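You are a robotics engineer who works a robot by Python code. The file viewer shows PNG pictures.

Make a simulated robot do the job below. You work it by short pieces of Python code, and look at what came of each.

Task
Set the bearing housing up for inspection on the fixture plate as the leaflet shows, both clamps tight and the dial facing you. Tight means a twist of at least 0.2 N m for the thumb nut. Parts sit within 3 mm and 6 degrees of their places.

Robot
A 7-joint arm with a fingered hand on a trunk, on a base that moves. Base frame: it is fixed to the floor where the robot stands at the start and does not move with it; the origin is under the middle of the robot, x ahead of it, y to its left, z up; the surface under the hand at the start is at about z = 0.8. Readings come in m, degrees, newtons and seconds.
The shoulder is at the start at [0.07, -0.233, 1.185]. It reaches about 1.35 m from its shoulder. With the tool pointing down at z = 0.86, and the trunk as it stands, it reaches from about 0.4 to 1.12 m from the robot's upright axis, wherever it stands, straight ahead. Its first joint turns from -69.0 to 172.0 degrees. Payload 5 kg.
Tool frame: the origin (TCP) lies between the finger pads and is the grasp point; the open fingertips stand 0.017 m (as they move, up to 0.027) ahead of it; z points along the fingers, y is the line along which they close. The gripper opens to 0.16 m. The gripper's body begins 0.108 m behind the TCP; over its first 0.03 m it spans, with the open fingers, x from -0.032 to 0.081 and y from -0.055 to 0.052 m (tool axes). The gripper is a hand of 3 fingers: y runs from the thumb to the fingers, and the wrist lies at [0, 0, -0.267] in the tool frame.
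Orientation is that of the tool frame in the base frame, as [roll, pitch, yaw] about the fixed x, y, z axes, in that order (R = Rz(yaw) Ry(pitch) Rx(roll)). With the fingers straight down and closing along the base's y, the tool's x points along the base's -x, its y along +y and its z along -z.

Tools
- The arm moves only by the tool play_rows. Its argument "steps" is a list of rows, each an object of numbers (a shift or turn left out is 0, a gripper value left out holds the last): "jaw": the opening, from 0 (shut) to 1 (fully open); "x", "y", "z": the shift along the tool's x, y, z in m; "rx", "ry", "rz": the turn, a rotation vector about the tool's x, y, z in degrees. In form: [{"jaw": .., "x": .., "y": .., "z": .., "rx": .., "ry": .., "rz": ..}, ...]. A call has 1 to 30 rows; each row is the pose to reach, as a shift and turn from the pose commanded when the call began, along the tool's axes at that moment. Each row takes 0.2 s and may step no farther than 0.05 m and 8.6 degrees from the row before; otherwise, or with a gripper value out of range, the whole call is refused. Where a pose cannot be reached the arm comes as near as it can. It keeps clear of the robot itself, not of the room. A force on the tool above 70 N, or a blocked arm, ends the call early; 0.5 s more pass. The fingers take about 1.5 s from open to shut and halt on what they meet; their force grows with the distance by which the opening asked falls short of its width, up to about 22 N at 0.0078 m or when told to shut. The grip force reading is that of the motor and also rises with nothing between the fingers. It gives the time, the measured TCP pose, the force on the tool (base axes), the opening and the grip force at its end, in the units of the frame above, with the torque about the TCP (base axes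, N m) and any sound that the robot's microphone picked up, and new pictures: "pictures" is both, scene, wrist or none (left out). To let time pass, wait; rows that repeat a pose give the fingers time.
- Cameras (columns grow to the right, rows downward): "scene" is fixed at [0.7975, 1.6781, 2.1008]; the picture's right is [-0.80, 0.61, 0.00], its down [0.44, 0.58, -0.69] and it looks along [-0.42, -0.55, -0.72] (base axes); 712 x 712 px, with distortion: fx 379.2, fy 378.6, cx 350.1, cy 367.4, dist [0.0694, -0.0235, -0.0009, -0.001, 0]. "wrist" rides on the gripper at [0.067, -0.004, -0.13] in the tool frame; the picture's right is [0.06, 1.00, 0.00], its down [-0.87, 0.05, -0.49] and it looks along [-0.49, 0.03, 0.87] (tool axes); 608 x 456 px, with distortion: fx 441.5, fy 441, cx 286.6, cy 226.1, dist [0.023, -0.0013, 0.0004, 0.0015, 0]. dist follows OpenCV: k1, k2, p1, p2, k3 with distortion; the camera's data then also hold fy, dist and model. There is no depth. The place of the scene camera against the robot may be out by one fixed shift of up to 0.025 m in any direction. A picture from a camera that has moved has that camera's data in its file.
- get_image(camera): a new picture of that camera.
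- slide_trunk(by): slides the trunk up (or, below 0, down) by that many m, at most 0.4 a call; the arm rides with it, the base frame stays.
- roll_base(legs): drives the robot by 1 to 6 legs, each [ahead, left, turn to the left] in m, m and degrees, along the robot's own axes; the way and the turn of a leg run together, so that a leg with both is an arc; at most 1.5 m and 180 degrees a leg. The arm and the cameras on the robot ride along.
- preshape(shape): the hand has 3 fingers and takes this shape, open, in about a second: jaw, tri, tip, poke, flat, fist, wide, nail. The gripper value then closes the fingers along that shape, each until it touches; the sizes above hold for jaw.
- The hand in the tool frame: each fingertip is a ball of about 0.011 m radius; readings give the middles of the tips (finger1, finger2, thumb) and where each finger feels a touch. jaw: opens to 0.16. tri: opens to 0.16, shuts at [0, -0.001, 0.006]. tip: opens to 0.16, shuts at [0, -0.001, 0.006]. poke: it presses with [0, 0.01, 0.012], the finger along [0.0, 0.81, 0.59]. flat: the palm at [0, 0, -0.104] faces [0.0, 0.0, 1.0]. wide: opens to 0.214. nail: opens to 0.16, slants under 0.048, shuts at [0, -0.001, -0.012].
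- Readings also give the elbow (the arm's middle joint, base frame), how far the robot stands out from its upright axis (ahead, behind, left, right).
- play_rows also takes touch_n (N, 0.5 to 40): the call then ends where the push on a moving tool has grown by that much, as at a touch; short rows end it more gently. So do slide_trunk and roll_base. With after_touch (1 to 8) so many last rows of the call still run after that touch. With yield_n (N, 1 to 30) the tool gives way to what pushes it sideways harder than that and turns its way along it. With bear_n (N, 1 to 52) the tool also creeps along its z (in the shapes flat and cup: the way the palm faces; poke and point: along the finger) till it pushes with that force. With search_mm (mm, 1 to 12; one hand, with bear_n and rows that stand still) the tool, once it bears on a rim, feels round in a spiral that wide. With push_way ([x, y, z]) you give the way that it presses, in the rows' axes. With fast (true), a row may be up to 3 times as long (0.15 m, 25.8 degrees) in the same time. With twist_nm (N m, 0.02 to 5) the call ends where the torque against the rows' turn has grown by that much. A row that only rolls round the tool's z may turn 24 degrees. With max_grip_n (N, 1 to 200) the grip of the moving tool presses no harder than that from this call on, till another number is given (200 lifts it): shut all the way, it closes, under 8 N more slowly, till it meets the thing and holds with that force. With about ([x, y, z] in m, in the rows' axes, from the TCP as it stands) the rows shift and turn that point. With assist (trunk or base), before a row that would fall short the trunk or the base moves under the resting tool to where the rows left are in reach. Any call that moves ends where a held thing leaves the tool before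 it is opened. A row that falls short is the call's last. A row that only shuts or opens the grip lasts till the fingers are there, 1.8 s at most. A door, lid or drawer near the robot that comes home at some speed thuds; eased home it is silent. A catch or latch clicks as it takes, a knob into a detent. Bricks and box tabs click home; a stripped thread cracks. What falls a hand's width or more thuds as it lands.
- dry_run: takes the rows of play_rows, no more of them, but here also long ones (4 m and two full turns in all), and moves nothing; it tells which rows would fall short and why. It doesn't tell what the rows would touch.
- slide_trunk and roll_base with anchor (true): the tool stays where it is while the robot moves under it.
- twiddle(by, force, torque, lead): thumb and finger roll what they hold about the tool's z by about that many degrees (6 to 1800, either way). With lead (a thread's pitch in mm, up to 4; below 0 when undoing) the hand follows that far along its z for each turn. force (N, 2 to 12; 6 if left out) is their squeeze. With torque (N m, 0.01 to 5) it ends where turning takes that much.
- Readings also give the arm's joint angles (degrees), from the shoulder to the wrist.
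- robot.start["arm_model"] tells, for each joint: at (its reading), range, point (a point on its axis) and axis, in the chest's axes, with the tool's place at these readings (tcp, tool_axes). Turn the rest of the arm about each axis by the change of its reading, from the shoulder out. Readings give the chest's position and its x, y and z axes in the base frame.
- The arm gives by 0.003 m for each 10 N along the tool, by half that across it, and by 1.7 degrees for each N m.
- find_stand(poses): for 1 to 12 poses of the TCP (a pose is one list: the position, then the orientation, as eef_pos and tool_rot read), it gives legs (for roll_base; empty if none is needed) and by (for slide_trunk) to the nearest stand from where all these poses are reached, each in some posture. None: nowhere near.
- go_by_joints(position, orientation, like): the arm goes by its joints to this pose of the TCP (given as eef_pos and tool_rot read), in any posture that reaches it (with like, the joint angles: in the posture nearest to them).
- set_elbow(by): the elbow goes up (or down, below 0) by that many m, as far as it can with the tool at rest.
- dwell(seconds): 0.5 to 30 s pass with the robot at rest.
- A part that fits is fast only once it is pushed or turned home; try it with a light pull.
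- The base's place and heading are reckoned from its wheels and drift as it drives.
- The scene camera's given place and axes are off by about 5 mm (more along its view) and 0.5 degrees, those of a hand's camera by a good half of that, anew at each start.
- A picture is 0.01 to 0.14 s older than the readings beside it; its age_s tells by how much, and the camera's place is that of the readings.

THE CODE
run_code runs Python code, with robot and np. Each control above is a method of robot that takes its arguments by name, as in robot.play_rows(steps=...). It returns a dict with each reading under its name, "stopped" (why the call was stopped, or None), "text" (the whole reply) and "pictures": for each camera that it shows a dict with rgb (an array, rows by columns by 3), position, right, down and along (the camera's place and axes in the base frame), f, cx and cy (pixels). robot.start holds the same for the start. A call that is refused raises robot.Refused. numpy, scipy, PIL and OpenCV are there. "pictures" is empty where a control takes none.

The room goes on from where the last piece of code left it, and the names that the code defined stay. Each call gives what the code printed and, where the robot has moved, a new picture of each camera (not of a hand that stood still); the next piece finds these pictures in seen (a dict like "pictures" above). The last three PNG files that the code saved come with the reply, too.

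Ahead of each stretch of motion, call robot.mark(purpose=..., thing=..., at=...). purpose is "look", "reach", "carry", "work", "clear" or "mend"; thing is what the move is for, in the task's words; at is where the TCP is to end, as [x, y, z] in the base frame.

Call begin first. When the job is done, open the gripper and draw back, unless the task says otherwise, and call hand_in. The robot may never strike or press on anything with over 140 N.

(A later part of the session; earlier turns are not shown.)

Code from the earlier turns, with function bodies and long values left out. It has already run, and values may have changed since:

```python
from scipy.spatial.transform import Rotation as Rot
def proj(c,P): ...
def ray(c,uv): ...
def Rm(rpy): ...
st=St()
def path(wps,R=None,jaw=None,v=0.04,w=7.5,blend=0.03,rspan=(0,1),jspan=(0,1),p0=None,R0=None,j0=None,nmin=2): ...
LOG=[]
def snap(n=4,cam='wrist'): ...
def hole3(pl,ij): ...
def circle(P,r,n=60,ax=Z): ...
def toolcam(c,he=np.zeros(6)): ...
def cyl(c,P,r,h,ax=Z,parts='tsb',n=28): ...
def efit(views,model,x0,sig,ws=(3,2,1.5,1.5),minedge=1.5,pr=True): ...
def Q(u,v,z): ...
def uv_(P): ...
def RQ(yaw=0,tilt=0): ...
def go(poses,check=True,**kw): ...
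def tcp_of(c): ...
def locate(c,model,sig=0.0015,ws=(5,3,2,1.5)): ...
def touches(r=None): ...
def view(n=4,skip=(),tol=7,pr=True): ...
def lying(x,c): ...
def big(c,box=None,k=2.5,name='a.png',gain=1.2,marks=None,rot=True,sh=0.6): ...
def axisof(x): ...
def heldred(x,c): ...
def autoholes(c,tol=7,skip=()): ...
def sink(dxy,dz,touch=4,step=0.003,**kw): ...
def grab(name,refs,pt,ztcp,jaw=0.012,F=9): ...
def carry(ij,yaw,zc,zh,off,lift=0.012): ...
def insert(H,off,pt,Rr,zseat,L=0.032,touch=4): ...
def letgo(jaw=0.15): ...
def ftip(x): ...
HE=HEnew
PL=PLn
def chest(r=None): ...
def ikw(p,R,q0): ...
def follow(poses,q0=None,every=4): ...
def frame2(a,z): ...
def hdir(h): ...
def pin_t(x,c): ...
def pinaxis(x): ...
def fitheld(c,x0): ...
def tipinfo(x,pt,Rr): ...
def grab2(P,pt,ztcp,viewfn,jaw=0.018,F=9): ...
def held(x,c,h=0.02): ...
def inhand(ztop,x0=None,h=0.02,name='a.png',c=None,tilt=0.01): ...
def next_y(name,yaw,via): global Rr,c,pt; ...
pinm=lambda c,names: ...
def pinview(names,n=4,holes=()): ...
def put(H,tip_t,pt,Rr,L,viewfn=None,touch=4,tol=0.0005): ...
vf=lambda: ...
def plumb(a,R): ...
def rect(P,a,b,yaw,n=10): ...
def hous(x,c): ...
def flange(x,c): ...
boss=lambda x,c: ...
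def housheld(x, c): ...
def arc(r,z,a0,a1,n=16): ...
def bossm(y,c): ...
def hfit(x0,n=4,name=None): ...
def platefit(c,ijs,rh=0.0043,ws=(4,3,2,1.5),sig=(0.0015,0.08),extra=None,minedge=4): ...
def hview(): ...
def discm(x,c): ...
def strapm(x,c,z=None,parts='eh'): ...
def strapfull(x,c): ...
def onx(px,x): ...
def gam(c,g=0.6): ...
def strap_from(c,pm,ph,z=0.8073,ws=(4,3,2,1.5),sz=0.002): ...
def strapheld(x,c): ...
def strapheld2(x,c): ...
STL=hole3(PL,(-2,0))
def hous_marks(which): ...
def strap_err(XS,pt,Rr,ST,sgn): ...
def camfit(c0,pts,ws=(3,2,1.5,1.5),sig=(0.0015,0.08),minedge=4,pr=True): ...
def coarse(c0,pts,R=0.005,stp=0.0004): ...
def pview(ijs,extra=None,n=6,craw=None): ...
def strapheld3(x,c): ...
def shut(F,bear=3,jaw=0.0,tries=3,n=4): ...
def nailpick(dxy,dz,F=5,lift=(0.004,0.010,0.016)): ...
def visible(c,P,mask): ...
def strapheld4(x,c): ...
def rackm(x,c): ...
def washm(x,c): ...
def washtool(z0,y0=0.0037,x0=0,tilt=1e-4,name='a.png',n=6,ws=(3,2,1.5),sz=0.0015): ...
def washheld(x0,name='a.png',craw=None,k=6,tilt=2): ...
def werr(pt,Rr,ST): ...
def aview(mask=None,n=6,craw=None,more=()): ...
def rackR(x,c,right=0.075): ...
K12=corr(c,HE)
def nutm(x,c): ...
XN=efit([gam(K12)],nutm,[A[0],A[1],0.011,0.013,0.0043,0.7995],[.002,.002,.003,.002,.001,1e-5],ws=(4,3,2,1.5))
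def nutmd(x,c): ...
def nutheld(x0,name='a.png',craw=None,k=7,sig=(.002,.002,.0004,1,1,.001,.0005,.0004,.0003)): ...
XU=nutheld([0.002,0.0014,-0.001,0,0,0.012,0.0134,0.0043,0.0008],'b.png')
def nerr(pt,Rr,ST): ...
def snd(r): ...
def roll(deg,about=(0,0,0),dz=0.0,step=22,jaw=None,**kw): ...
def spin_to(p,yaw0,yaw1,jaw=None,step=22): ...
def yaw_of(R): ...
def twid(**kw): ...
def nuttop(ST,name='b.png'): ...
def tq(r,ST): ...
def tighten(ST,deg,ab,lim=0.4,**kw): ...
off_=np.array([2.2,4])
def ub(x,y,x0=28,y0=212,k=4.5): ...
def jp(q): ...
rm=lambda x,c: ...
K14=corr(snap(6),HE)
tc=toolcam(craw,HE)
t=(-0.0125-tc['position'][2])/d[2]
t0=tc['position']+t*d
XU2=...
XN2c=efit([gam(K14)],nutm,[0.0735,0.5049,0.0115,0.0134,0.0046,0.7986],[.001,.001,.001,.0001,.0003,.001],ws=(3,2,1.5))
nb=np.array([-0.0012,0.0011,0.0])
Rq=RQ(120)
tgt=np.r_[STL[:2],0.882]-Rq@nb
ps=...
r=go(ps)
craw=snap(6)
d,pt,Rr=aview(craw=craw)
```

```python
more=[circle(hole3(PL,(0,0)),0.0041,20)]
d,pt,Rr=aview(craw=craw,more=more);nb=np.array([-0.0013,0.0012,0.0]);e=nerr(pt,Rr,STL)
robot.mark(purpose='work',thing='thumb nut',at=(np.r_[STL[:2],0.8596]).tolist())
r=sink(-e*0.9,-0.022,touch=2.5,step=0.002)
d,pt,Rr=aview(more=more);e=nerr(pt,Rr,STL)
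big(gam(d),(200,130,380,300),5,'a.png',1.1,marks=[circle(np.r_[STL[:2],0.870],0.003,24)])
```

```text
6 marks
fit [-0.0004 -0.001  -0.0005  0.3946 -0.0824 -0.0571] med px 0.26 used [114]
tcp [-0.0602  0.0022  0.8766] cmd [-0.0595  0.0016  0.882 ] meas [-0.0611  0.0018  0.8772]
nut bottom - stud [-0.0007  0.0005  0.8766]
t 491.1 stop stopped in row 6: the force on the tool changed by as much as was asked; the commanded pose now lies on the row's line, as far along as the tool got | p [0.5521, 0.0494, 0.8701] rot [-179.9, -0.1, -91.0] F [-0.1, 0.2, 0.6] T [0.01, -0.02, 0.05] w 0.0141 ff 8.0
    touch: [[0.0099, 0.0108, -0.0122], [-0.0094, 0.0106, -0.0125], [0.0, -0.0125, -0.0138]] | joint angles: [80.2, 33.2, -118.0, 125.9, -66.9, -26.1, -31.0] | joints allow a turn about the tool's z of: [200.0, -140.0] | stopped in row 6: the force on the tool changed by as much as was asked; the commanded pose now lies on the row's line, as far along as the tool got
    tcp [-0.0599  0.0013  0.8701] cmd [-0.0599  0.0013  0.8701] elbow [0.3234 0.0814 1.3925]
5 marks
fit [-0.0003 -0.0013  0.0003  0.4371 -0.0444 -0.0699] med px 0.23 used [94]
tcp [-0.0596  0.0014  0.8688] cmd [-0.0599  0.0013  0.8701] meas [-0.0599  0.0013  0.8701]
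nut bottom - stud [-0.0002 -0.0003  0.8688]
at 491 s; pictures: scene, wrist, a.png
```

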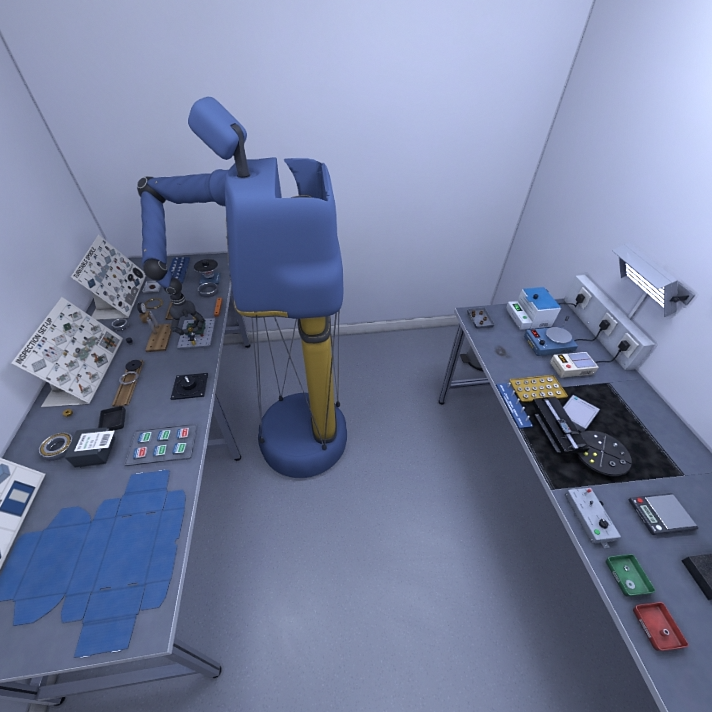

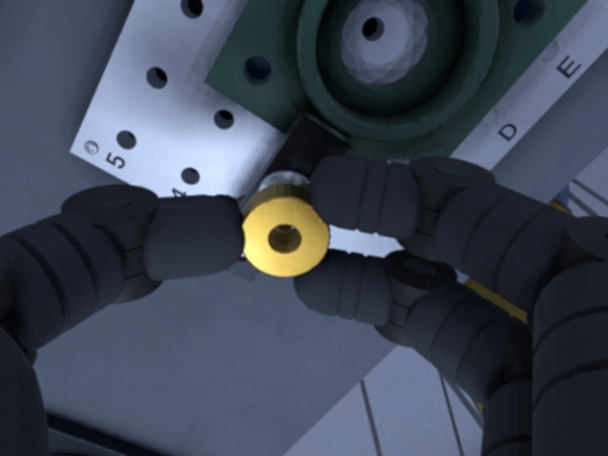

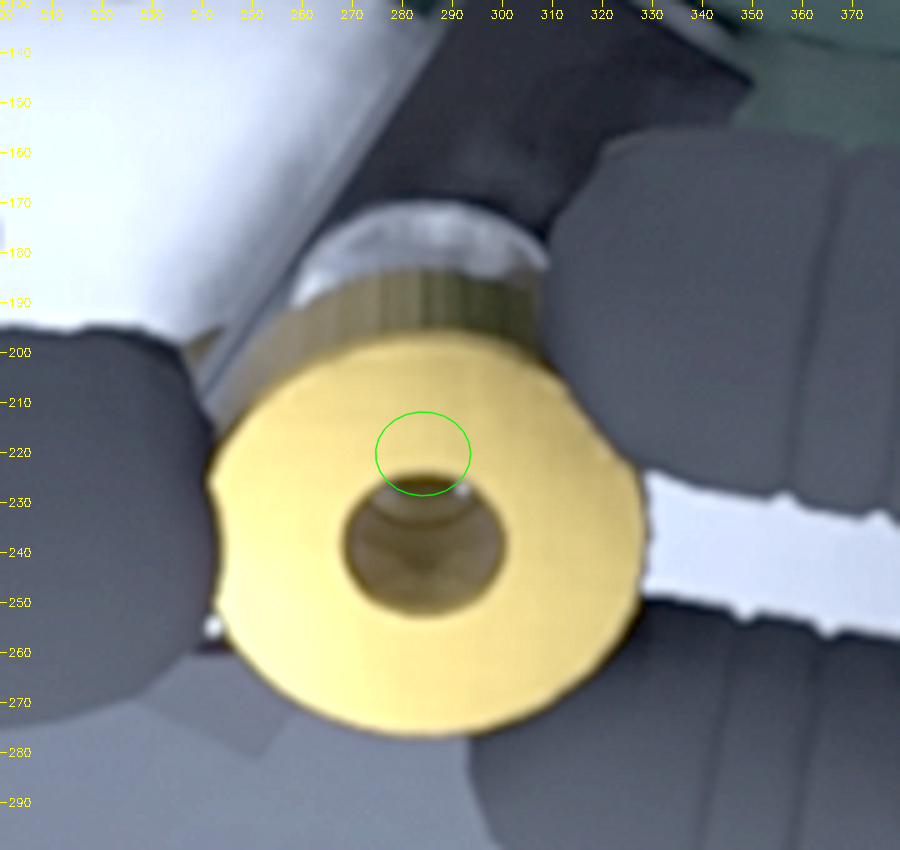

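```python
for r_ in LOG[-34:]:
    print(r_.get('time'),uv_(np.array(r_['eef_pos'])),round(yaw_of(Rm(r_['tool_rot'])),1),r_.get('mean force',r_['ft_force']),r_['gripper_width'],r_['finger_force'],str(r_['stopped'])[:40],snd(r_))
px_=proj(K12,Q(XN[0],XN[1],0.81));big(gam(K12),(int(px_[0])-50,int(px_[1])-50,int(px_[0])+50,int(px_[1])+50),8,'b.png',1.1)
c_=snap(10);big(gam(c_,0.8),(255,210,315,265),15,'a.png',1.5)
```

```text
329.6 [0.5247 0.1064 0.8342] 167.9 [0.3, 0.6, 0.6] 0.0354 0.0 None []
330.9 [0.5221 0.1006 0.8102] 168.0 [-0.7, -0.2, 0.6] 0.0354 0.2 None []
332.8 [0.5213 0.1018 0.7996] 168.0 [0.4, -0.4, 0.1] 0.0359 0.0 stopped in row 6: the force on the tool  []
333.5 [0.5214 0.1018 0.7992] 168.0 [-0.08, -0.51, 1.59] 0.0359 0.1 None []
334.8 [0.5225 0.1013 0.7988] 168.0 [-0.43, -0.3, 3.11] 0.018 0.9 None []
335.8 [0.5222 0.1015 0.799 ] 167.9 [0.01, 0.42, 3.04] 0.0147 8.5 None []
336.9 [0.521  0.1027 0.8151] 168.0 [-0.7, 0.3, -0.5] 0.0138 7.8 None []
341.3 [ 0.059  -0.002   0.8742] -170.0 [0.7, 0.2, -0.4] 0.014 8.1 None []
344.1 [ 0.0574 -0.0048  0.8578] -170.0 [0.7, 0.2, -2.5] 0.0137 8.6 stopped in row 10: the force on the tool []
348.2 [ 0.0629 -0.0015  0.8567] -74.1 [1.9, -5.6, 2.4] 0.0141 8.1 None []
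350.9 [ 0.063  -0.0013  0.8567] -74.1 [0.19, -0.53, 0.17] 0.0348 0.2 None []
353.7 [ 0.0589 -0.0009  0.8566] -179.6 [0.2, 0.3, -0.3] 0.0348 0.1 None []
354.4 [ 0.0596 -0.0001  0.8586] -179.9 [-0.4, 0.2, 1.1] 0.0329 0.3 None []
417.3 [0.06   0.0014 0.8558] -0.7 [-0.47, -0.16, -0.14] 0.0206 0.0 None []
418.0 [0.0602 0.0015 0.8562] -0.7 [-0.3, -1.7, 0.1] 0.0205 0.2 None []
459.4 [ 0.0582 -0.0017  0.8559] -10.6 [-0.42, 0.25, 0.34] 0.0223 0.2 it turns too hard, or the strokes slip,  []
460.2 [ 0.0582 -0.0016  0.8559] -10.6 [-0.08, -0.01, 0.04] 0.0331 0.0 None []
462.3 [0.0609 0.0007 0.8546] 135.1 [-0.5, 0.0, -0.5] 0.0332 0.1 None []
464.2 [0.0565 0.0012 0.8535] 135.0 [-1.76, -0.47, 0.47] 0.0138 19.8 None []
465.1 [0.0581 0.0022 0.853 ] 119.2 [-1.98, -4.2, 0.03] 0.0136 21.8 None []
466.0 [0.0593 0.0017 0.8528] 103.4 [-0.87, -5.76, 0.96] 0.013 22.4 None []
466.9 [0.0606 0.0011 0.8524] 87.4 [-2.31, -7.17, 0.11] 0.0128 21.5 None []
467.8 [ 0.0612 -0.      0.8534] 71.4 [-2.59, -7.72, 0.22] 0.0121 22.1 None []
469.3 [0.0626 0.0006 0.8529] 49.5 [-16.38, -3.45, 0.05] 0.0113 22.0 None []
473.4 [0.06   0.005  0.9283] 64.4 [0.5, 0.0, 0.2] 0.039 0.1 None []
477.1 [0.0809 0.5018 0.8908] 89.1 [-0.3, 0.1, -0.5] 0.0384 0.0 None []
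479.1 [0.0723 0.5075 0.8155] 79.5 [0.3, -0.5, 0.2] 0.0384 0.0 None []
481.3 [0.0745 0.508  0.7979] 79.5 [-0.2, 0.2, 0.1] 0.038 0.0 stopped in row 8: the force on the tool  []
482.2 [0.0745 0.5075 0.7975] 79.5 [0.39, -0.38, 1.77] 0.038 0.1 None []
483.5 [0.0748 0.5064 0.798 ] 79.5 [-0.04, -0.04, 3.09] 0.0176 2.9 None []
484.3 [0.0751 0.5061 0.7981] 79.5 [0.09, 0.52, 2.77] 0.0148 8.2 None []
485.4 [0.0755 0.5068 0.8133] 79.5 [0.0, 0.7, 0.1] 0.0143 8.1 None []
489.3 [-0.0611  0.0018  0.8772] 119.6 [0.0, 0.5, 0.1] 0.0143 8.1 None []
491.1 [-0.0599  0.0013  0.8701] 119.6 [-0.1, 0.2, 0.6] 0.0141 8.0 stopped in row 6: the force on the tool  []
at 491 s; pictures: b.png, a.png
```

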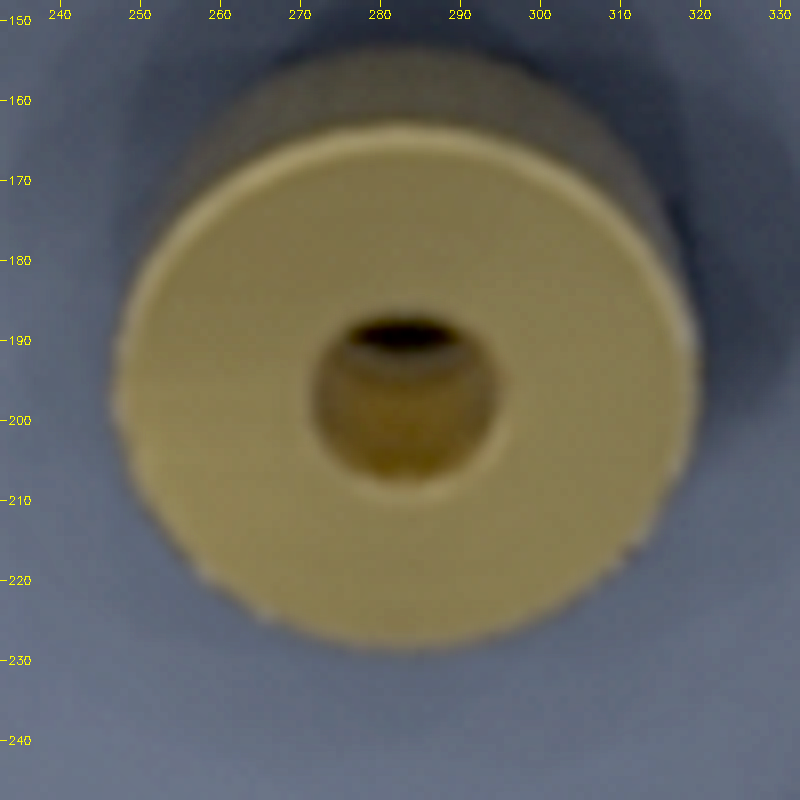

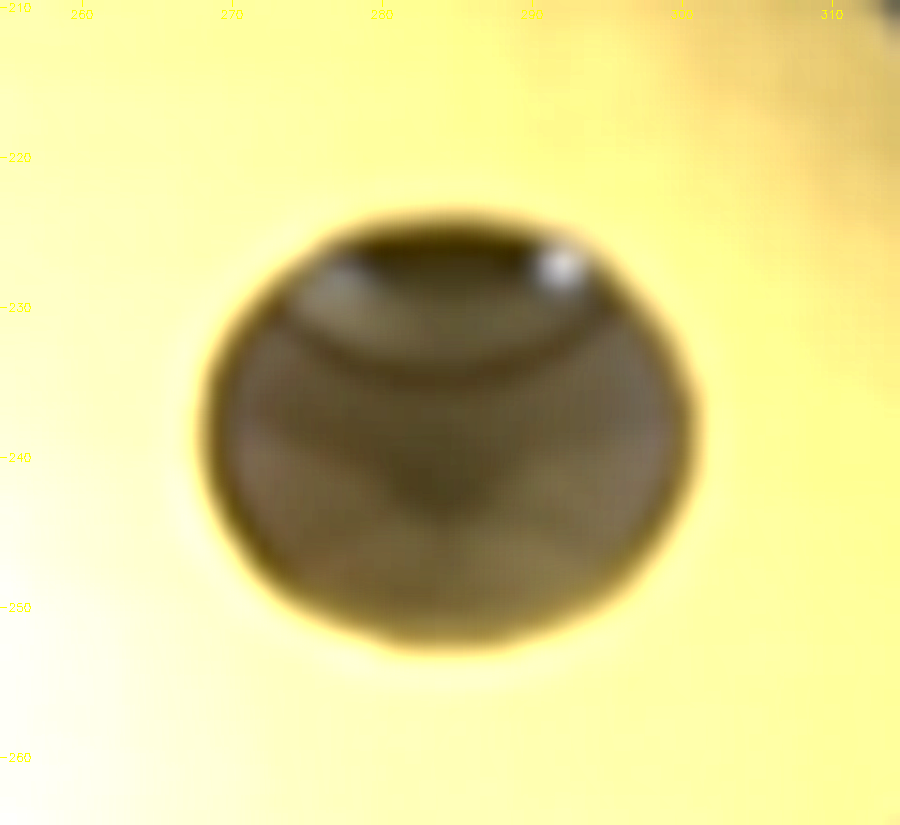

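```python
for r_ in LOG[-34:]:
    if r_.get('time') in(344.1,348.2,417.3,459.4): print(r_['text'],'\n')
```

```text
time: 344.1
eef_pos: [0.4871, -0.0485, 0.8578]
tool_rot: [-179.7, 0.1, -20.6]
ft_force: [0.7, 0.2, -2.5]
wrist_torque: [-0.01, 0.01, -0.03]
gripper_width: 0.0137
finger_force: 8.6
shape: nail
fingertips: [[0.0151, 0.0184, -0.0125], [-0.0149, 0.0124, -0.0114], [-0.0001, -0.0215, -0.0131]]
touch: [[0.0117, 0.0124, -0.0122], [-0.0073, 0.008, -0.0119], [0.0035, -0.0114, -0.0133]]
joint angles: [79.7, 48.4, -119.8, 126.7, -62.2, -27.3, -117.5]
elbow: [0.2752, -0.3697, 1.404]
joints allow a turn about the tool's z of: [290.0, -50.0]
trunk travel left (down, up): [-0.885, 0.055]
robot x, y, heading: [0.2086, 0.4086, -31.5]
stands out: [0.591, 0.28, 0.28, 0.731]
chest position: [0.2133, 0.3988, 1.4957]
chest axes: [[0.8531, -0.5218, -0.0038], [0.5218, 0.8531, 0.0044], [0.0009, -0.0057, 1.0]]
stopped in row 10: the force on the tool changed by as much as was asked; the commanded pose now lies on the row's line, as far along as the tool got 

time: 348.2
eef_pos: [0.4872, -0.0549, 0.8567]
tool_rot: [179.9, -0.4, 75.3]
ft_force: [1.9, -5.6, 2.4]
wrist_torque: [0.06, -0.05, 0.02]
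gripper_width: 0.0141
finger_force: 8.1
shape: nail
fingertips: [[0.0151, 0.0199, -0.0126], [-0.0149, 0.0124, -0.0114], [0.0001, -0.02, -0.0139]]
touch: [[0.01, 0.0135, -0.0117], [-0.0074, 0.0094, -0.0123], [0.0017, -0.0113, -0.0139]]
joint angles: [62.8, 52.6, -97.2, 125.6, -74.9, -30.2, 143.3]
elbow: [0.2079, -0.3597, 1.3203]
joints allow a turn about the tool's z of: [30.0, -310.0]
trunk travel left (down, up): [-0.885, 0.055]
robot x, y, heading: [0.2085, 0.4086, -31.5]
stands out: [0.598, 0.28, 0.28, 0.747]
chest position: [0.2125, 0.3984, 1.4956]
chest axes: [[0.8531, -0.5218, -0.0035], [0.5218, 0.8531, 0.0049], [0.0005, -0.006, 1.0]] 

time: 417.3
eef_pos: [0.4912, -0.0539, 0.8558]
tool_rot: [-179.8, -0.4, 148.7]
ft_force: [-0.4, -1.7, -0.4]
mean force: [-0.47, -0.16, -0.14]
wrist_torque: [0.01, -0.01, 0.02]
gripper_width: 0.0206
finger_force: 0.0
shape: nail
fingertips: [[0.0146, 0.0207, -0.0116], [-0.015, 0.021, -0.013], [0.0002, -0.023, -0.0139]]
touch: [-, -, [0.0008, -0.0117, -0.0128]]
joint angles: [52.2, 51.8, -82.8, 124.9, -84.2, -31.8, 69.8]
elbow: [0.1876, -0.3402, 1.2661]
trunk travel left (down, up): [-0.885, 0.055]
robot x, y, heading: [0.2086, 0.4086, -31.5]
stands out: [0.605, 0.28, 0.28, 0.741]
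chest position: [0.2131, 0.3987, 1.4928]
chest axes: [[0.8531, -0.5218, -0.0033], [0.5218, 0.8531, 0.0046], [0.0005, -0.0056, 1.0]]
fingers rolled: 1080.0
strokes: 7 

time: 459.4
eef_pos: [0.4894, -0.0508, 0.8559]
tool_rot: [179.4, -0.3, 138.8]
ft_force: [-0.9, -0.7, -0.2]
mean force: [-0.42, 0.25, 0.34]
wrist_torque: [-0.04, 0.02, 0.0]
gripper_width: 0.0223
finger_force: 0.2
shape: nail
fingertips: [[0.0152, 0.0216, -0.0125], [-0.0149, 0.0218, -0.0113], [0.0001, -0.0239, -0.0125]]
touch: [-, -, [-0.0003, -0.0136, -0.0125]]
joint angles: [48.8, 52.1, -79.0, 124.9, -85.0, -32.6, 78.5]
elbow: [0.1724, -0.3368, 1.2533]
trunk travel left (down, up): [-0.885, 0.055]
robot x, y, heading: [0.2086, 0.4086, -31.5]
stands out: [0.603, 0.28, 0.28, 0.745]
chest position: [0.2126, 0.3989, 1.4938]
chest axes: [[0.8531, -0.5218, -0.0033], [0.5218, 0.8531, 0.0046], [0.0004, -0.0056, 1.0]]
fingers rolled: 171.0
strokes: 5
stopped: it turns too hard, or the strokes slip, at about 0.21 N m
at 491 s; pictures: none, as the robot has not moved
```

```python
r=roll(88,about=nb,bear_n=3,twist_nm=0.15)
d,pt,Rr=aview();e=nerr(pt,Rr,STL)
big(gam(d),(200,130,380,300),5,'a.png',1.1,marks=[circle(np.r_[STL[:2],0.870],0.003,24)])
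```

```text
t 492.9 stop None | p [0.5506, 0.0497, 0.869] rot [179.9, 0.2, -179.1] F [2.6, 0.2, 3.0] T [-0.01, 0.01, -0.03] w 0.0145 ff 7.6
    touch: [[0.0087, 0.0115, -0.0125], [-0.0091, 0.009, -0.0122], [0.0011, -0.012, -0.0139]] | joint angles: [74.5, 35.7, -110.8, 125.8, -72.4, -27.7, 55.7] | joints allow a turn about the tool's z of: [120.0, -230.0]
    tcp [-0.0594 -0.0001  0.869 ] []
5 marks
fit [ 0.0006 -0.0002  0.0009  0.0543  0.2728  0.0927] med px 0.26 used [93]
tcp [-0.0582 -0.0013  0.8681] cmd [-0.0594 -0.0001  0.869 ] meas [-0.0594 -0.0001  0.869 ]
nut bottom - stud [ 0.0001 -0.0008  0.8681]
at 493 s; pictures: scene, wrist, a.png
```

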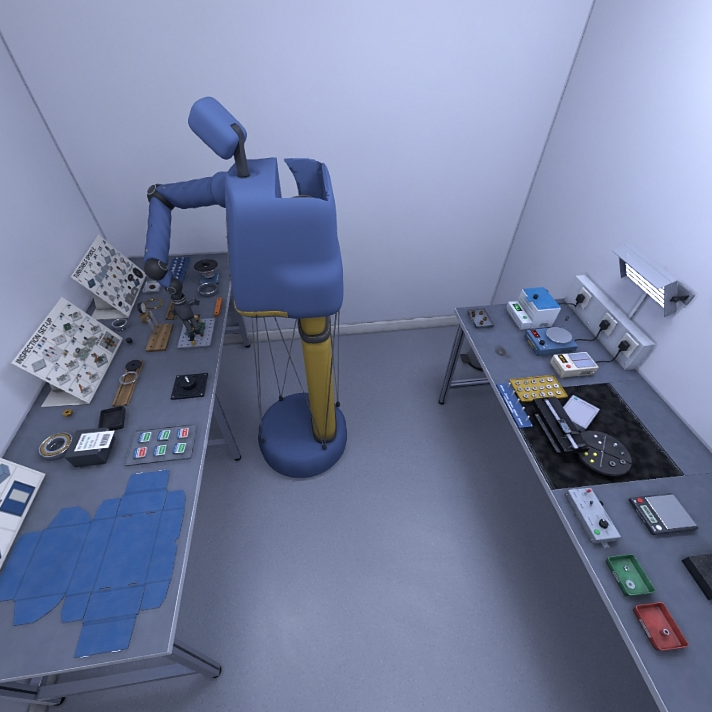

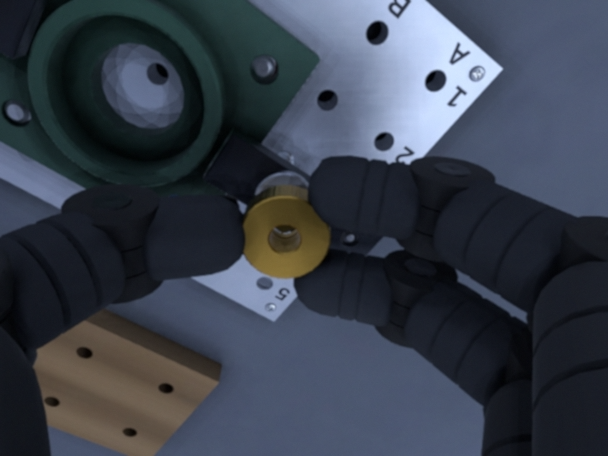

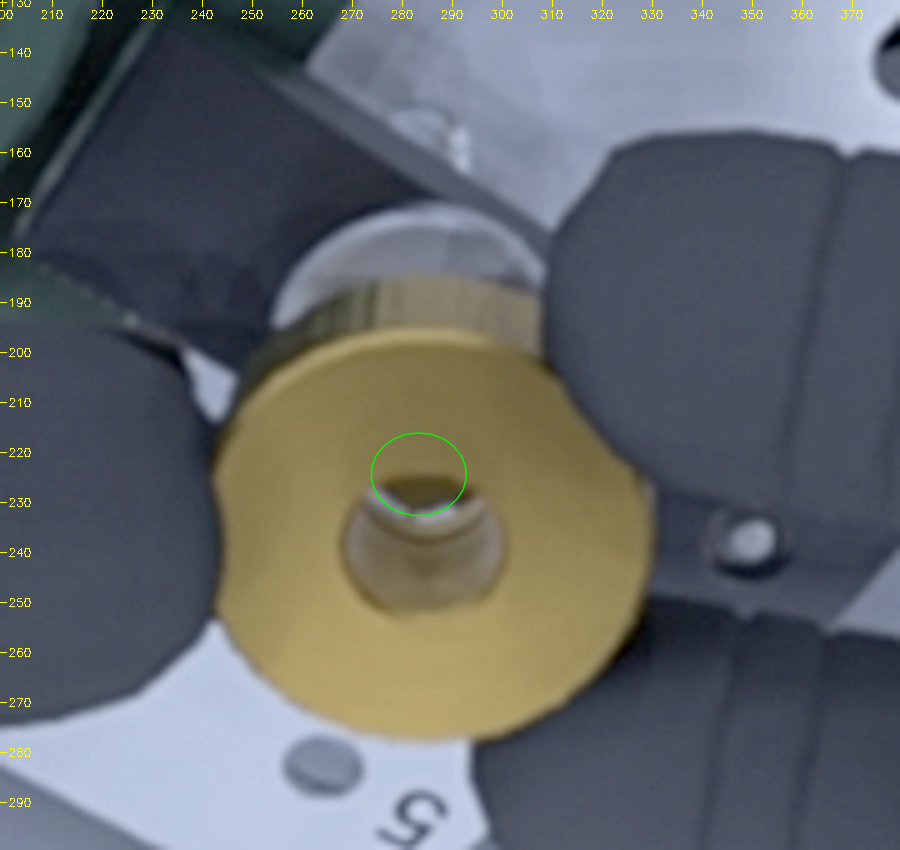

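```python
p0=st.p-st.R[:,0]*0.0015
r=go([(p0,st.R),(p0,st.R),(p0,st.R)],check=False)
craw=snap(6);d,pt,Rr=aview(craw=craw);e=nerr(pt,Rr,STL)
XU3=nutheld(XU2,craw=craw,name='b.png',sig=(.002,.002,.001,3,3,.0001,.0001,.0002,.00002));print(Rr.T@(np.r_[STL[:2],0.870]-pt))
```

```text
t 493.6 stop None | p [0.5509, 0.0499, 0.8686] rot [179.9, 0.1, -178.9] F [2.4, 0.9, 1.6] T [-0.01, 0.01, 0.0] w 0.0145 ff 7.9
    mean force: [1.65, 1.28, 2.48] | touch: [[0.0105, 0.0112, -0.0124], [-0.0083, 0.0092, -0.0123], [0.0001, -0.0121, -0.0144]] | joint angles: [74.6, 35.7, -110.8, 125.8, -72.4, -27.7, 55.4] | joints allow a turn about the tool's z of: [120.0, -230.0]
    tcp [-0.0597  0.      0.8686] cmd [-0.0602  0.0011  0.869 ] elbow [0.3442 0.0605 1.3509]
5 marks
fit [-0.0001 -0.0002  0.0014  0.0314  0.106   0.0749] med px 0.24 used [94]
tcp [-0.0576 -0.0007  0.8685] cmd [-0.0602  0.0011  0.869 ] meas [-0.0597  0.      0.8686]
nut bottom - stud [ 0.0007 -0.0002  0.8685]
fit [-0.0025  0.0018 -0.0001 -2.8006 -6.1001  0.0115  0.0133  0.0044  0.    ] med px 0.20 used [63]
[-0.0018  0.0017 -0.0015]
at 494 s; pictures: scene, wrist, b.png
```

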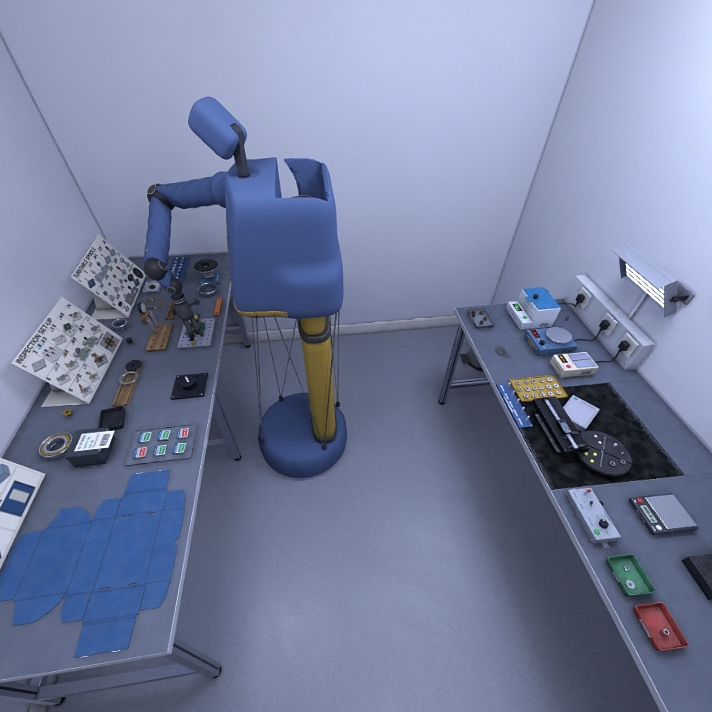

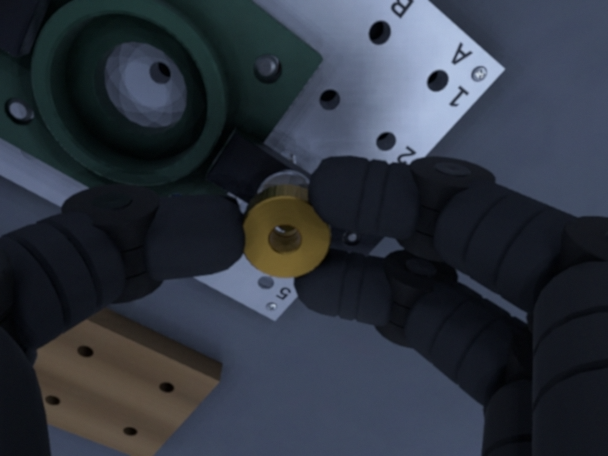

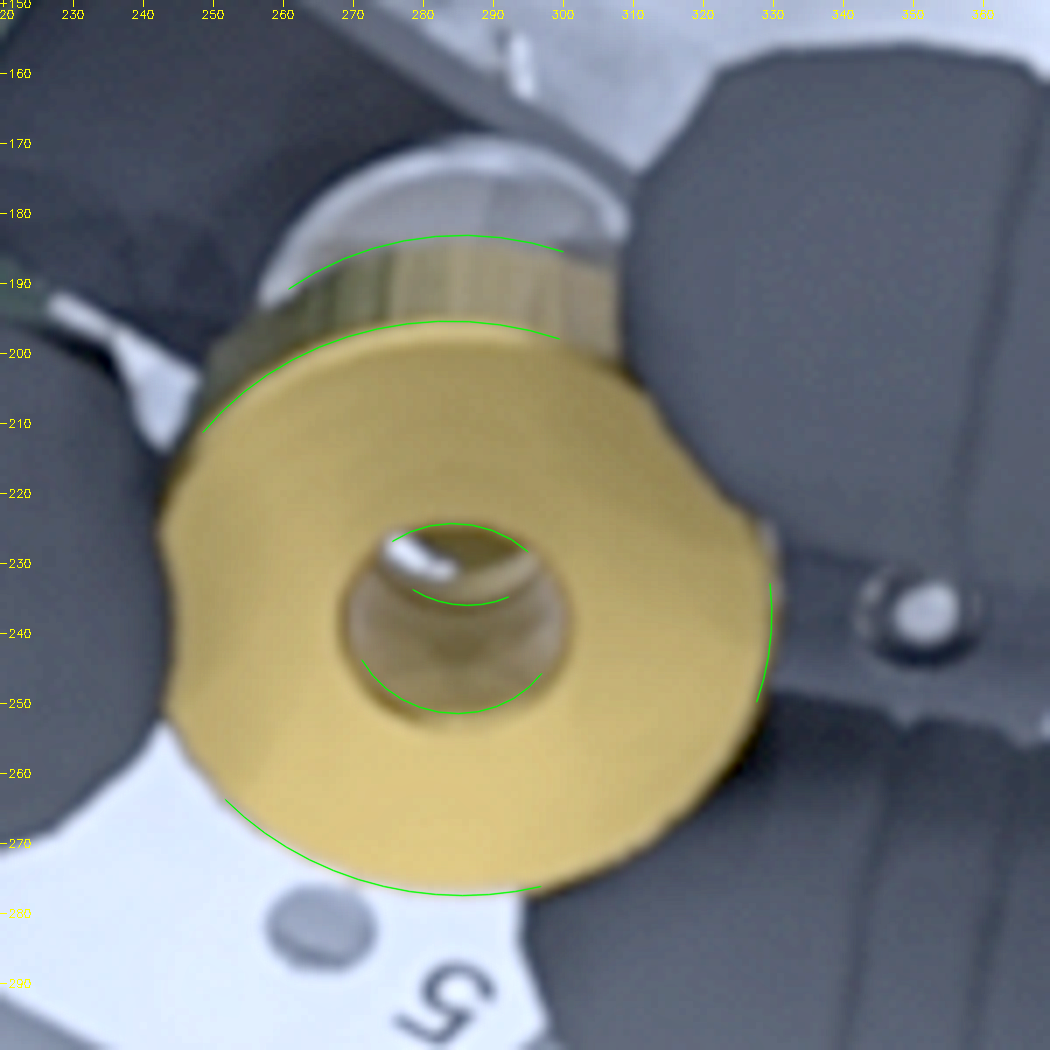

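```python
r=go([(st.p,st.R,0.14),(st.p,st.R,0.19),(st.p,st.R,0.19)],check=False);print(snd(r))
craw=snap(6);d,pt,Rr=aview(craw=craw)
big(gam(d),(200,130,380,300),5,'a.png',1.1,marks=[circle(np.r_[STL[:2],0.870],0.003,24),circle(np.r_[STL[:2],0.8715],0.0133,40)])
```

```text
t 496.1 stop None | p [0.5514, 0.0489, 0.8671] rot [179.9, 0.1, -178.6] F [0.3, 0.5, -0.4] T [0.0, 0.01, -0.03] w 0.0293 ff 0.0
    mean force: [0.27, 0.11, 0.55] | joint angles: [74.6, 35.7, -110.8, 125.6, -72.3, -27.6, 55.1] | joints allow a turn about the tool's z of: [120.0, -230.0]
    tcp [-0.0591  0.001   0.8671] cmd [-0.0602  0.0011  0.869 ] elbow [0.3442 0.0605 1.3509]
[]
5 marks
fit [ 0.0005 -0.0001  0.0003  0.0894  0.2379  0.0834] med px 0.27 used [92]
tcp [-0.0576  0.0002  0.8678] cmd [-0.0602  0.0011  0.869 ] meas [-0.0591  0.001   0.8671]
at 496 s; pictures: scene, wrist, a.png
```

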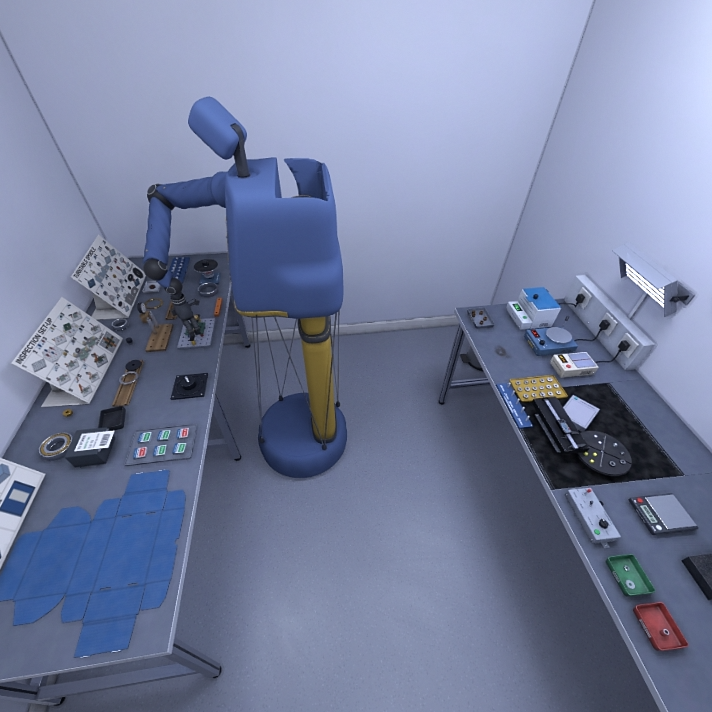

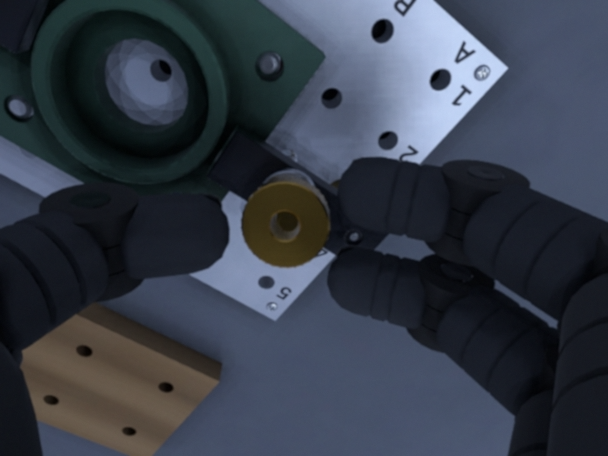

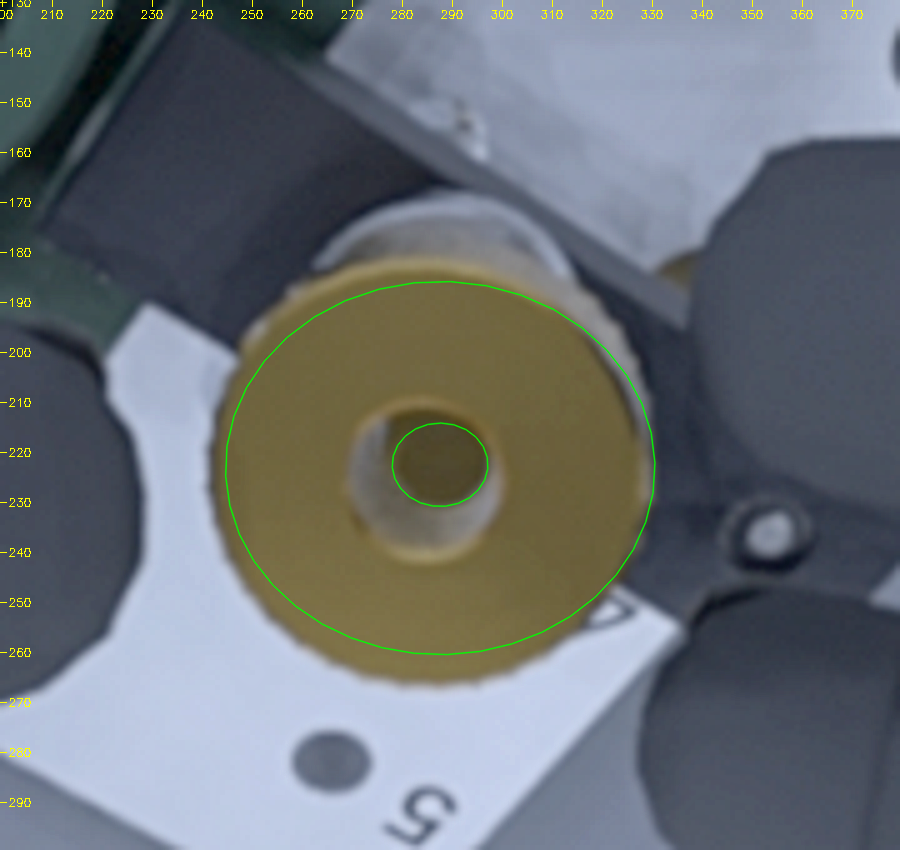

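```python
craw=snap(12);tc=toolcam(craw,HE)
def nutfull(x,c):
    M=Rot.from_rotvec([x[3],x[4],0],degrees=True).as_matrix();ax=M@[0,0,-1.]
    P=x[:3]  # top centre
    return [circle(P,0.0133,48,ax),circle(P,x[6],24,ax)]+cyl(c,P,0.0134,x[5],ax=ax,parts='b',n=40)
big(gam(tc),(230,165,345,280),9,'a.png',1.3)
d_=ray(tc,np.array([284.7,225.]));t=(-0.010-tc['position'][2])/d_[2];t0=tc['position']+t*d_;print(t0)
XT=efit([gam(tc)],nutfull,np.r_[t0,-4,-22,0.0115,0.0046],[.002,.002,.002,5,5,.0002,.0002],ws=(3,2,1.5))
big(gam(tc),(230,165,345,280),9,'b.png',1.3,marks=nutfull(XT,tc))
d,pt,Rr=aview(craw=craw);print('stud top in tool',Rr.T@(np.r_[STL[:2],0.870]-pt))
sc=snap(10,'scene');px_=proj(sc,np.r_[STL[:2],0.87])+off_
big(sc,(int(px_[0])-25,int(px_[1])-25,int(px_[0])+25,int(px_[1])+25),18,'c.png',1.4)
```

```text
[ 0.0023  0.001  -0.01  ]
fit [  0.0016   0.0012  -0.0082  -4.6364 -17.833    0.0115   0.0047] med px 0.21 used [78]
5 marks
fit [ 0.0005 -0.0001  0.0003  0.0845  0.2364  0.0833] med px 0.27 used [92]
tcp [-0.0576  0.0002  0.8678] cmd [-0.0602  0.0011  0.869 ] meas [-0.0591  0.001   0.8671]
stud top in tool [-0.0011  0.0021 -0.0022]
at 496 s; pictures: a.png, b.png, c.png
```

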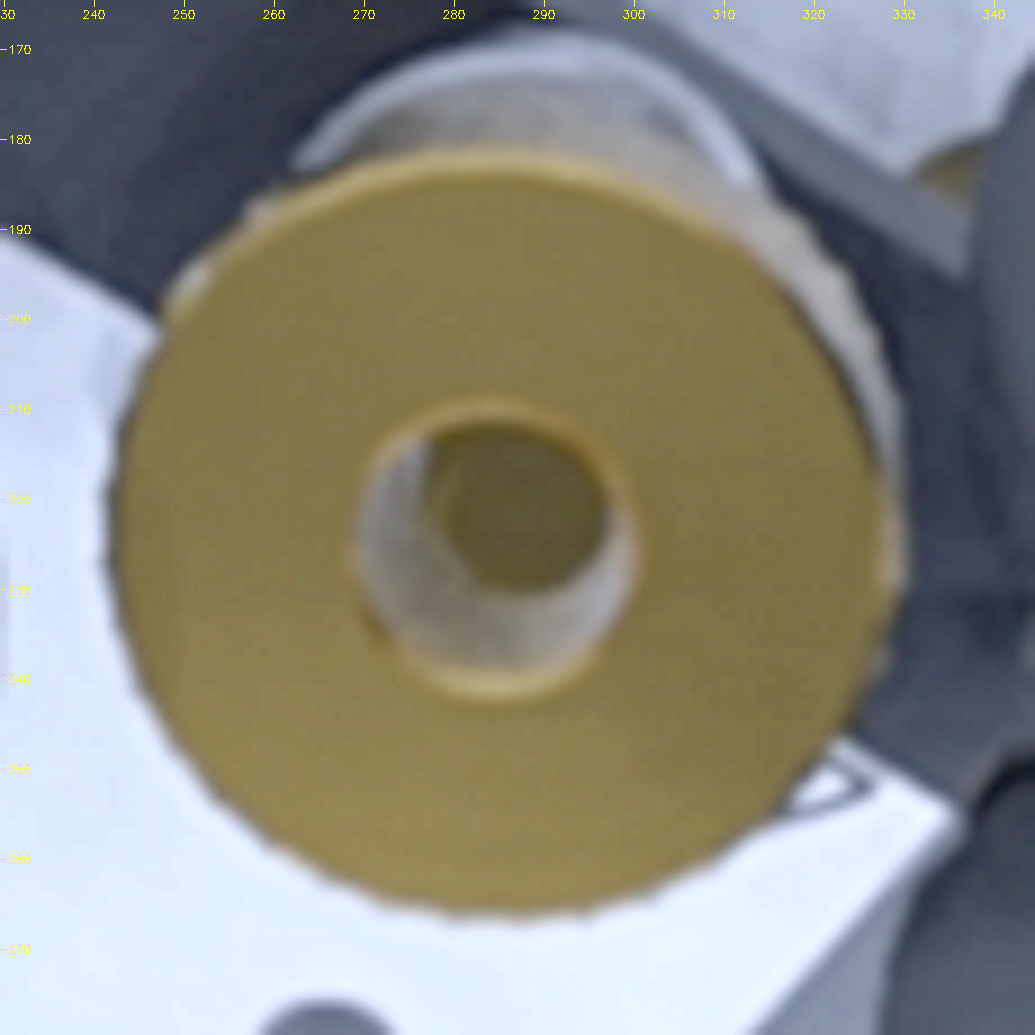

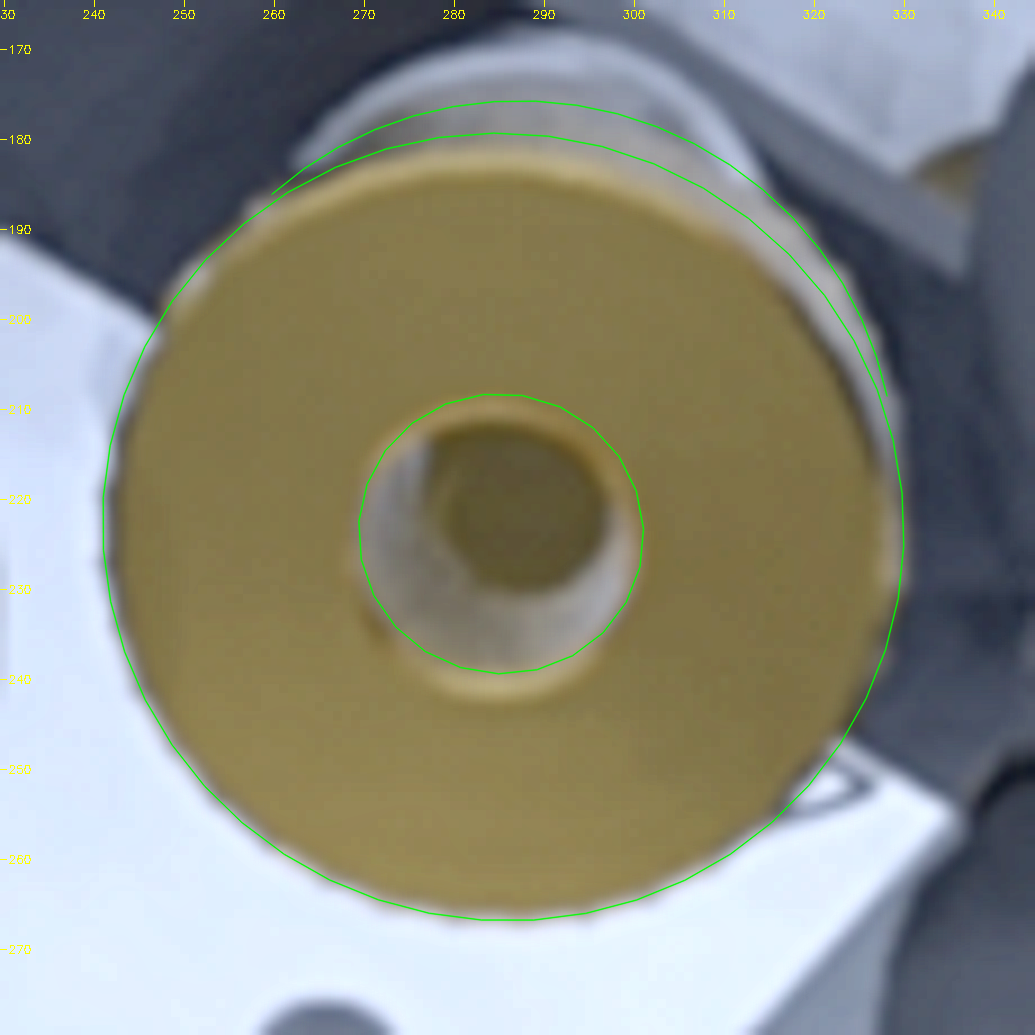

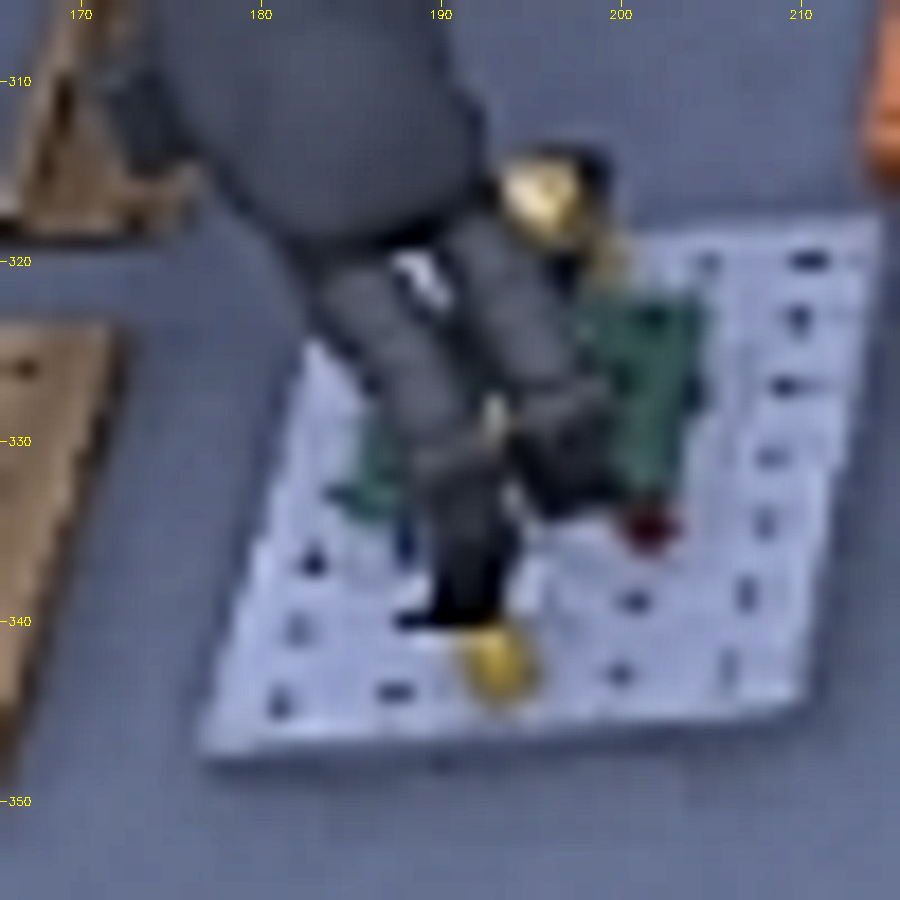

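```python
Mn=Rot.from_rotvec([-4.5,-17,0],degrees=True).as_matrix()
topn=np.array([0.0016,0.0012,-0.0085]);botn=topn+Mn@[0,0,0.0113]
want=np.array([-0.0003,0.0020,-0.0005])
Rn=st.R@Mn;pn=st.p+st.R@botn-Rn@want
print(uv_(pn),botn)
robot.mark(purpose='mend',thing='thumb nut',at=pn.tolist())
r=go(path([pn],Rn,w=5))
craw=snap(8);tc=toolcam(craw,HE)
big(gam(tc),(200,150,380,300),6,'a.png',1.3,marks=nutfull(np.r_[want-[0,0,0.0113],0,0,0.0113,0.0046],tc))
```

```text
[-0.0611  0.0024  0.866 ] [-0.0017  0.0021  0.0023]
t 497.8 stop None | p [0.5527, 0.0493, 0.8639] rot [175.7, 17.1, -179.3] F [-0.3, -0.1, -0.5] T [-0.02, 0.03, -0.03] w 0.0294 ff 0.0
    joint angles: [68.0, 47.7, -109.7, 131.1, -51.3, -43.0, 34.9] | joints allow a turn about the tool's z of: [140.0, -210.0]
    tcp [-0.0601  0.0019  0.8639] cmd [-0.0611  0.0024  0.866 ] elbow [ 0.4351 -0.0228  1.331 ]
at 498 s; pictures: scene, wrist, a.png
```

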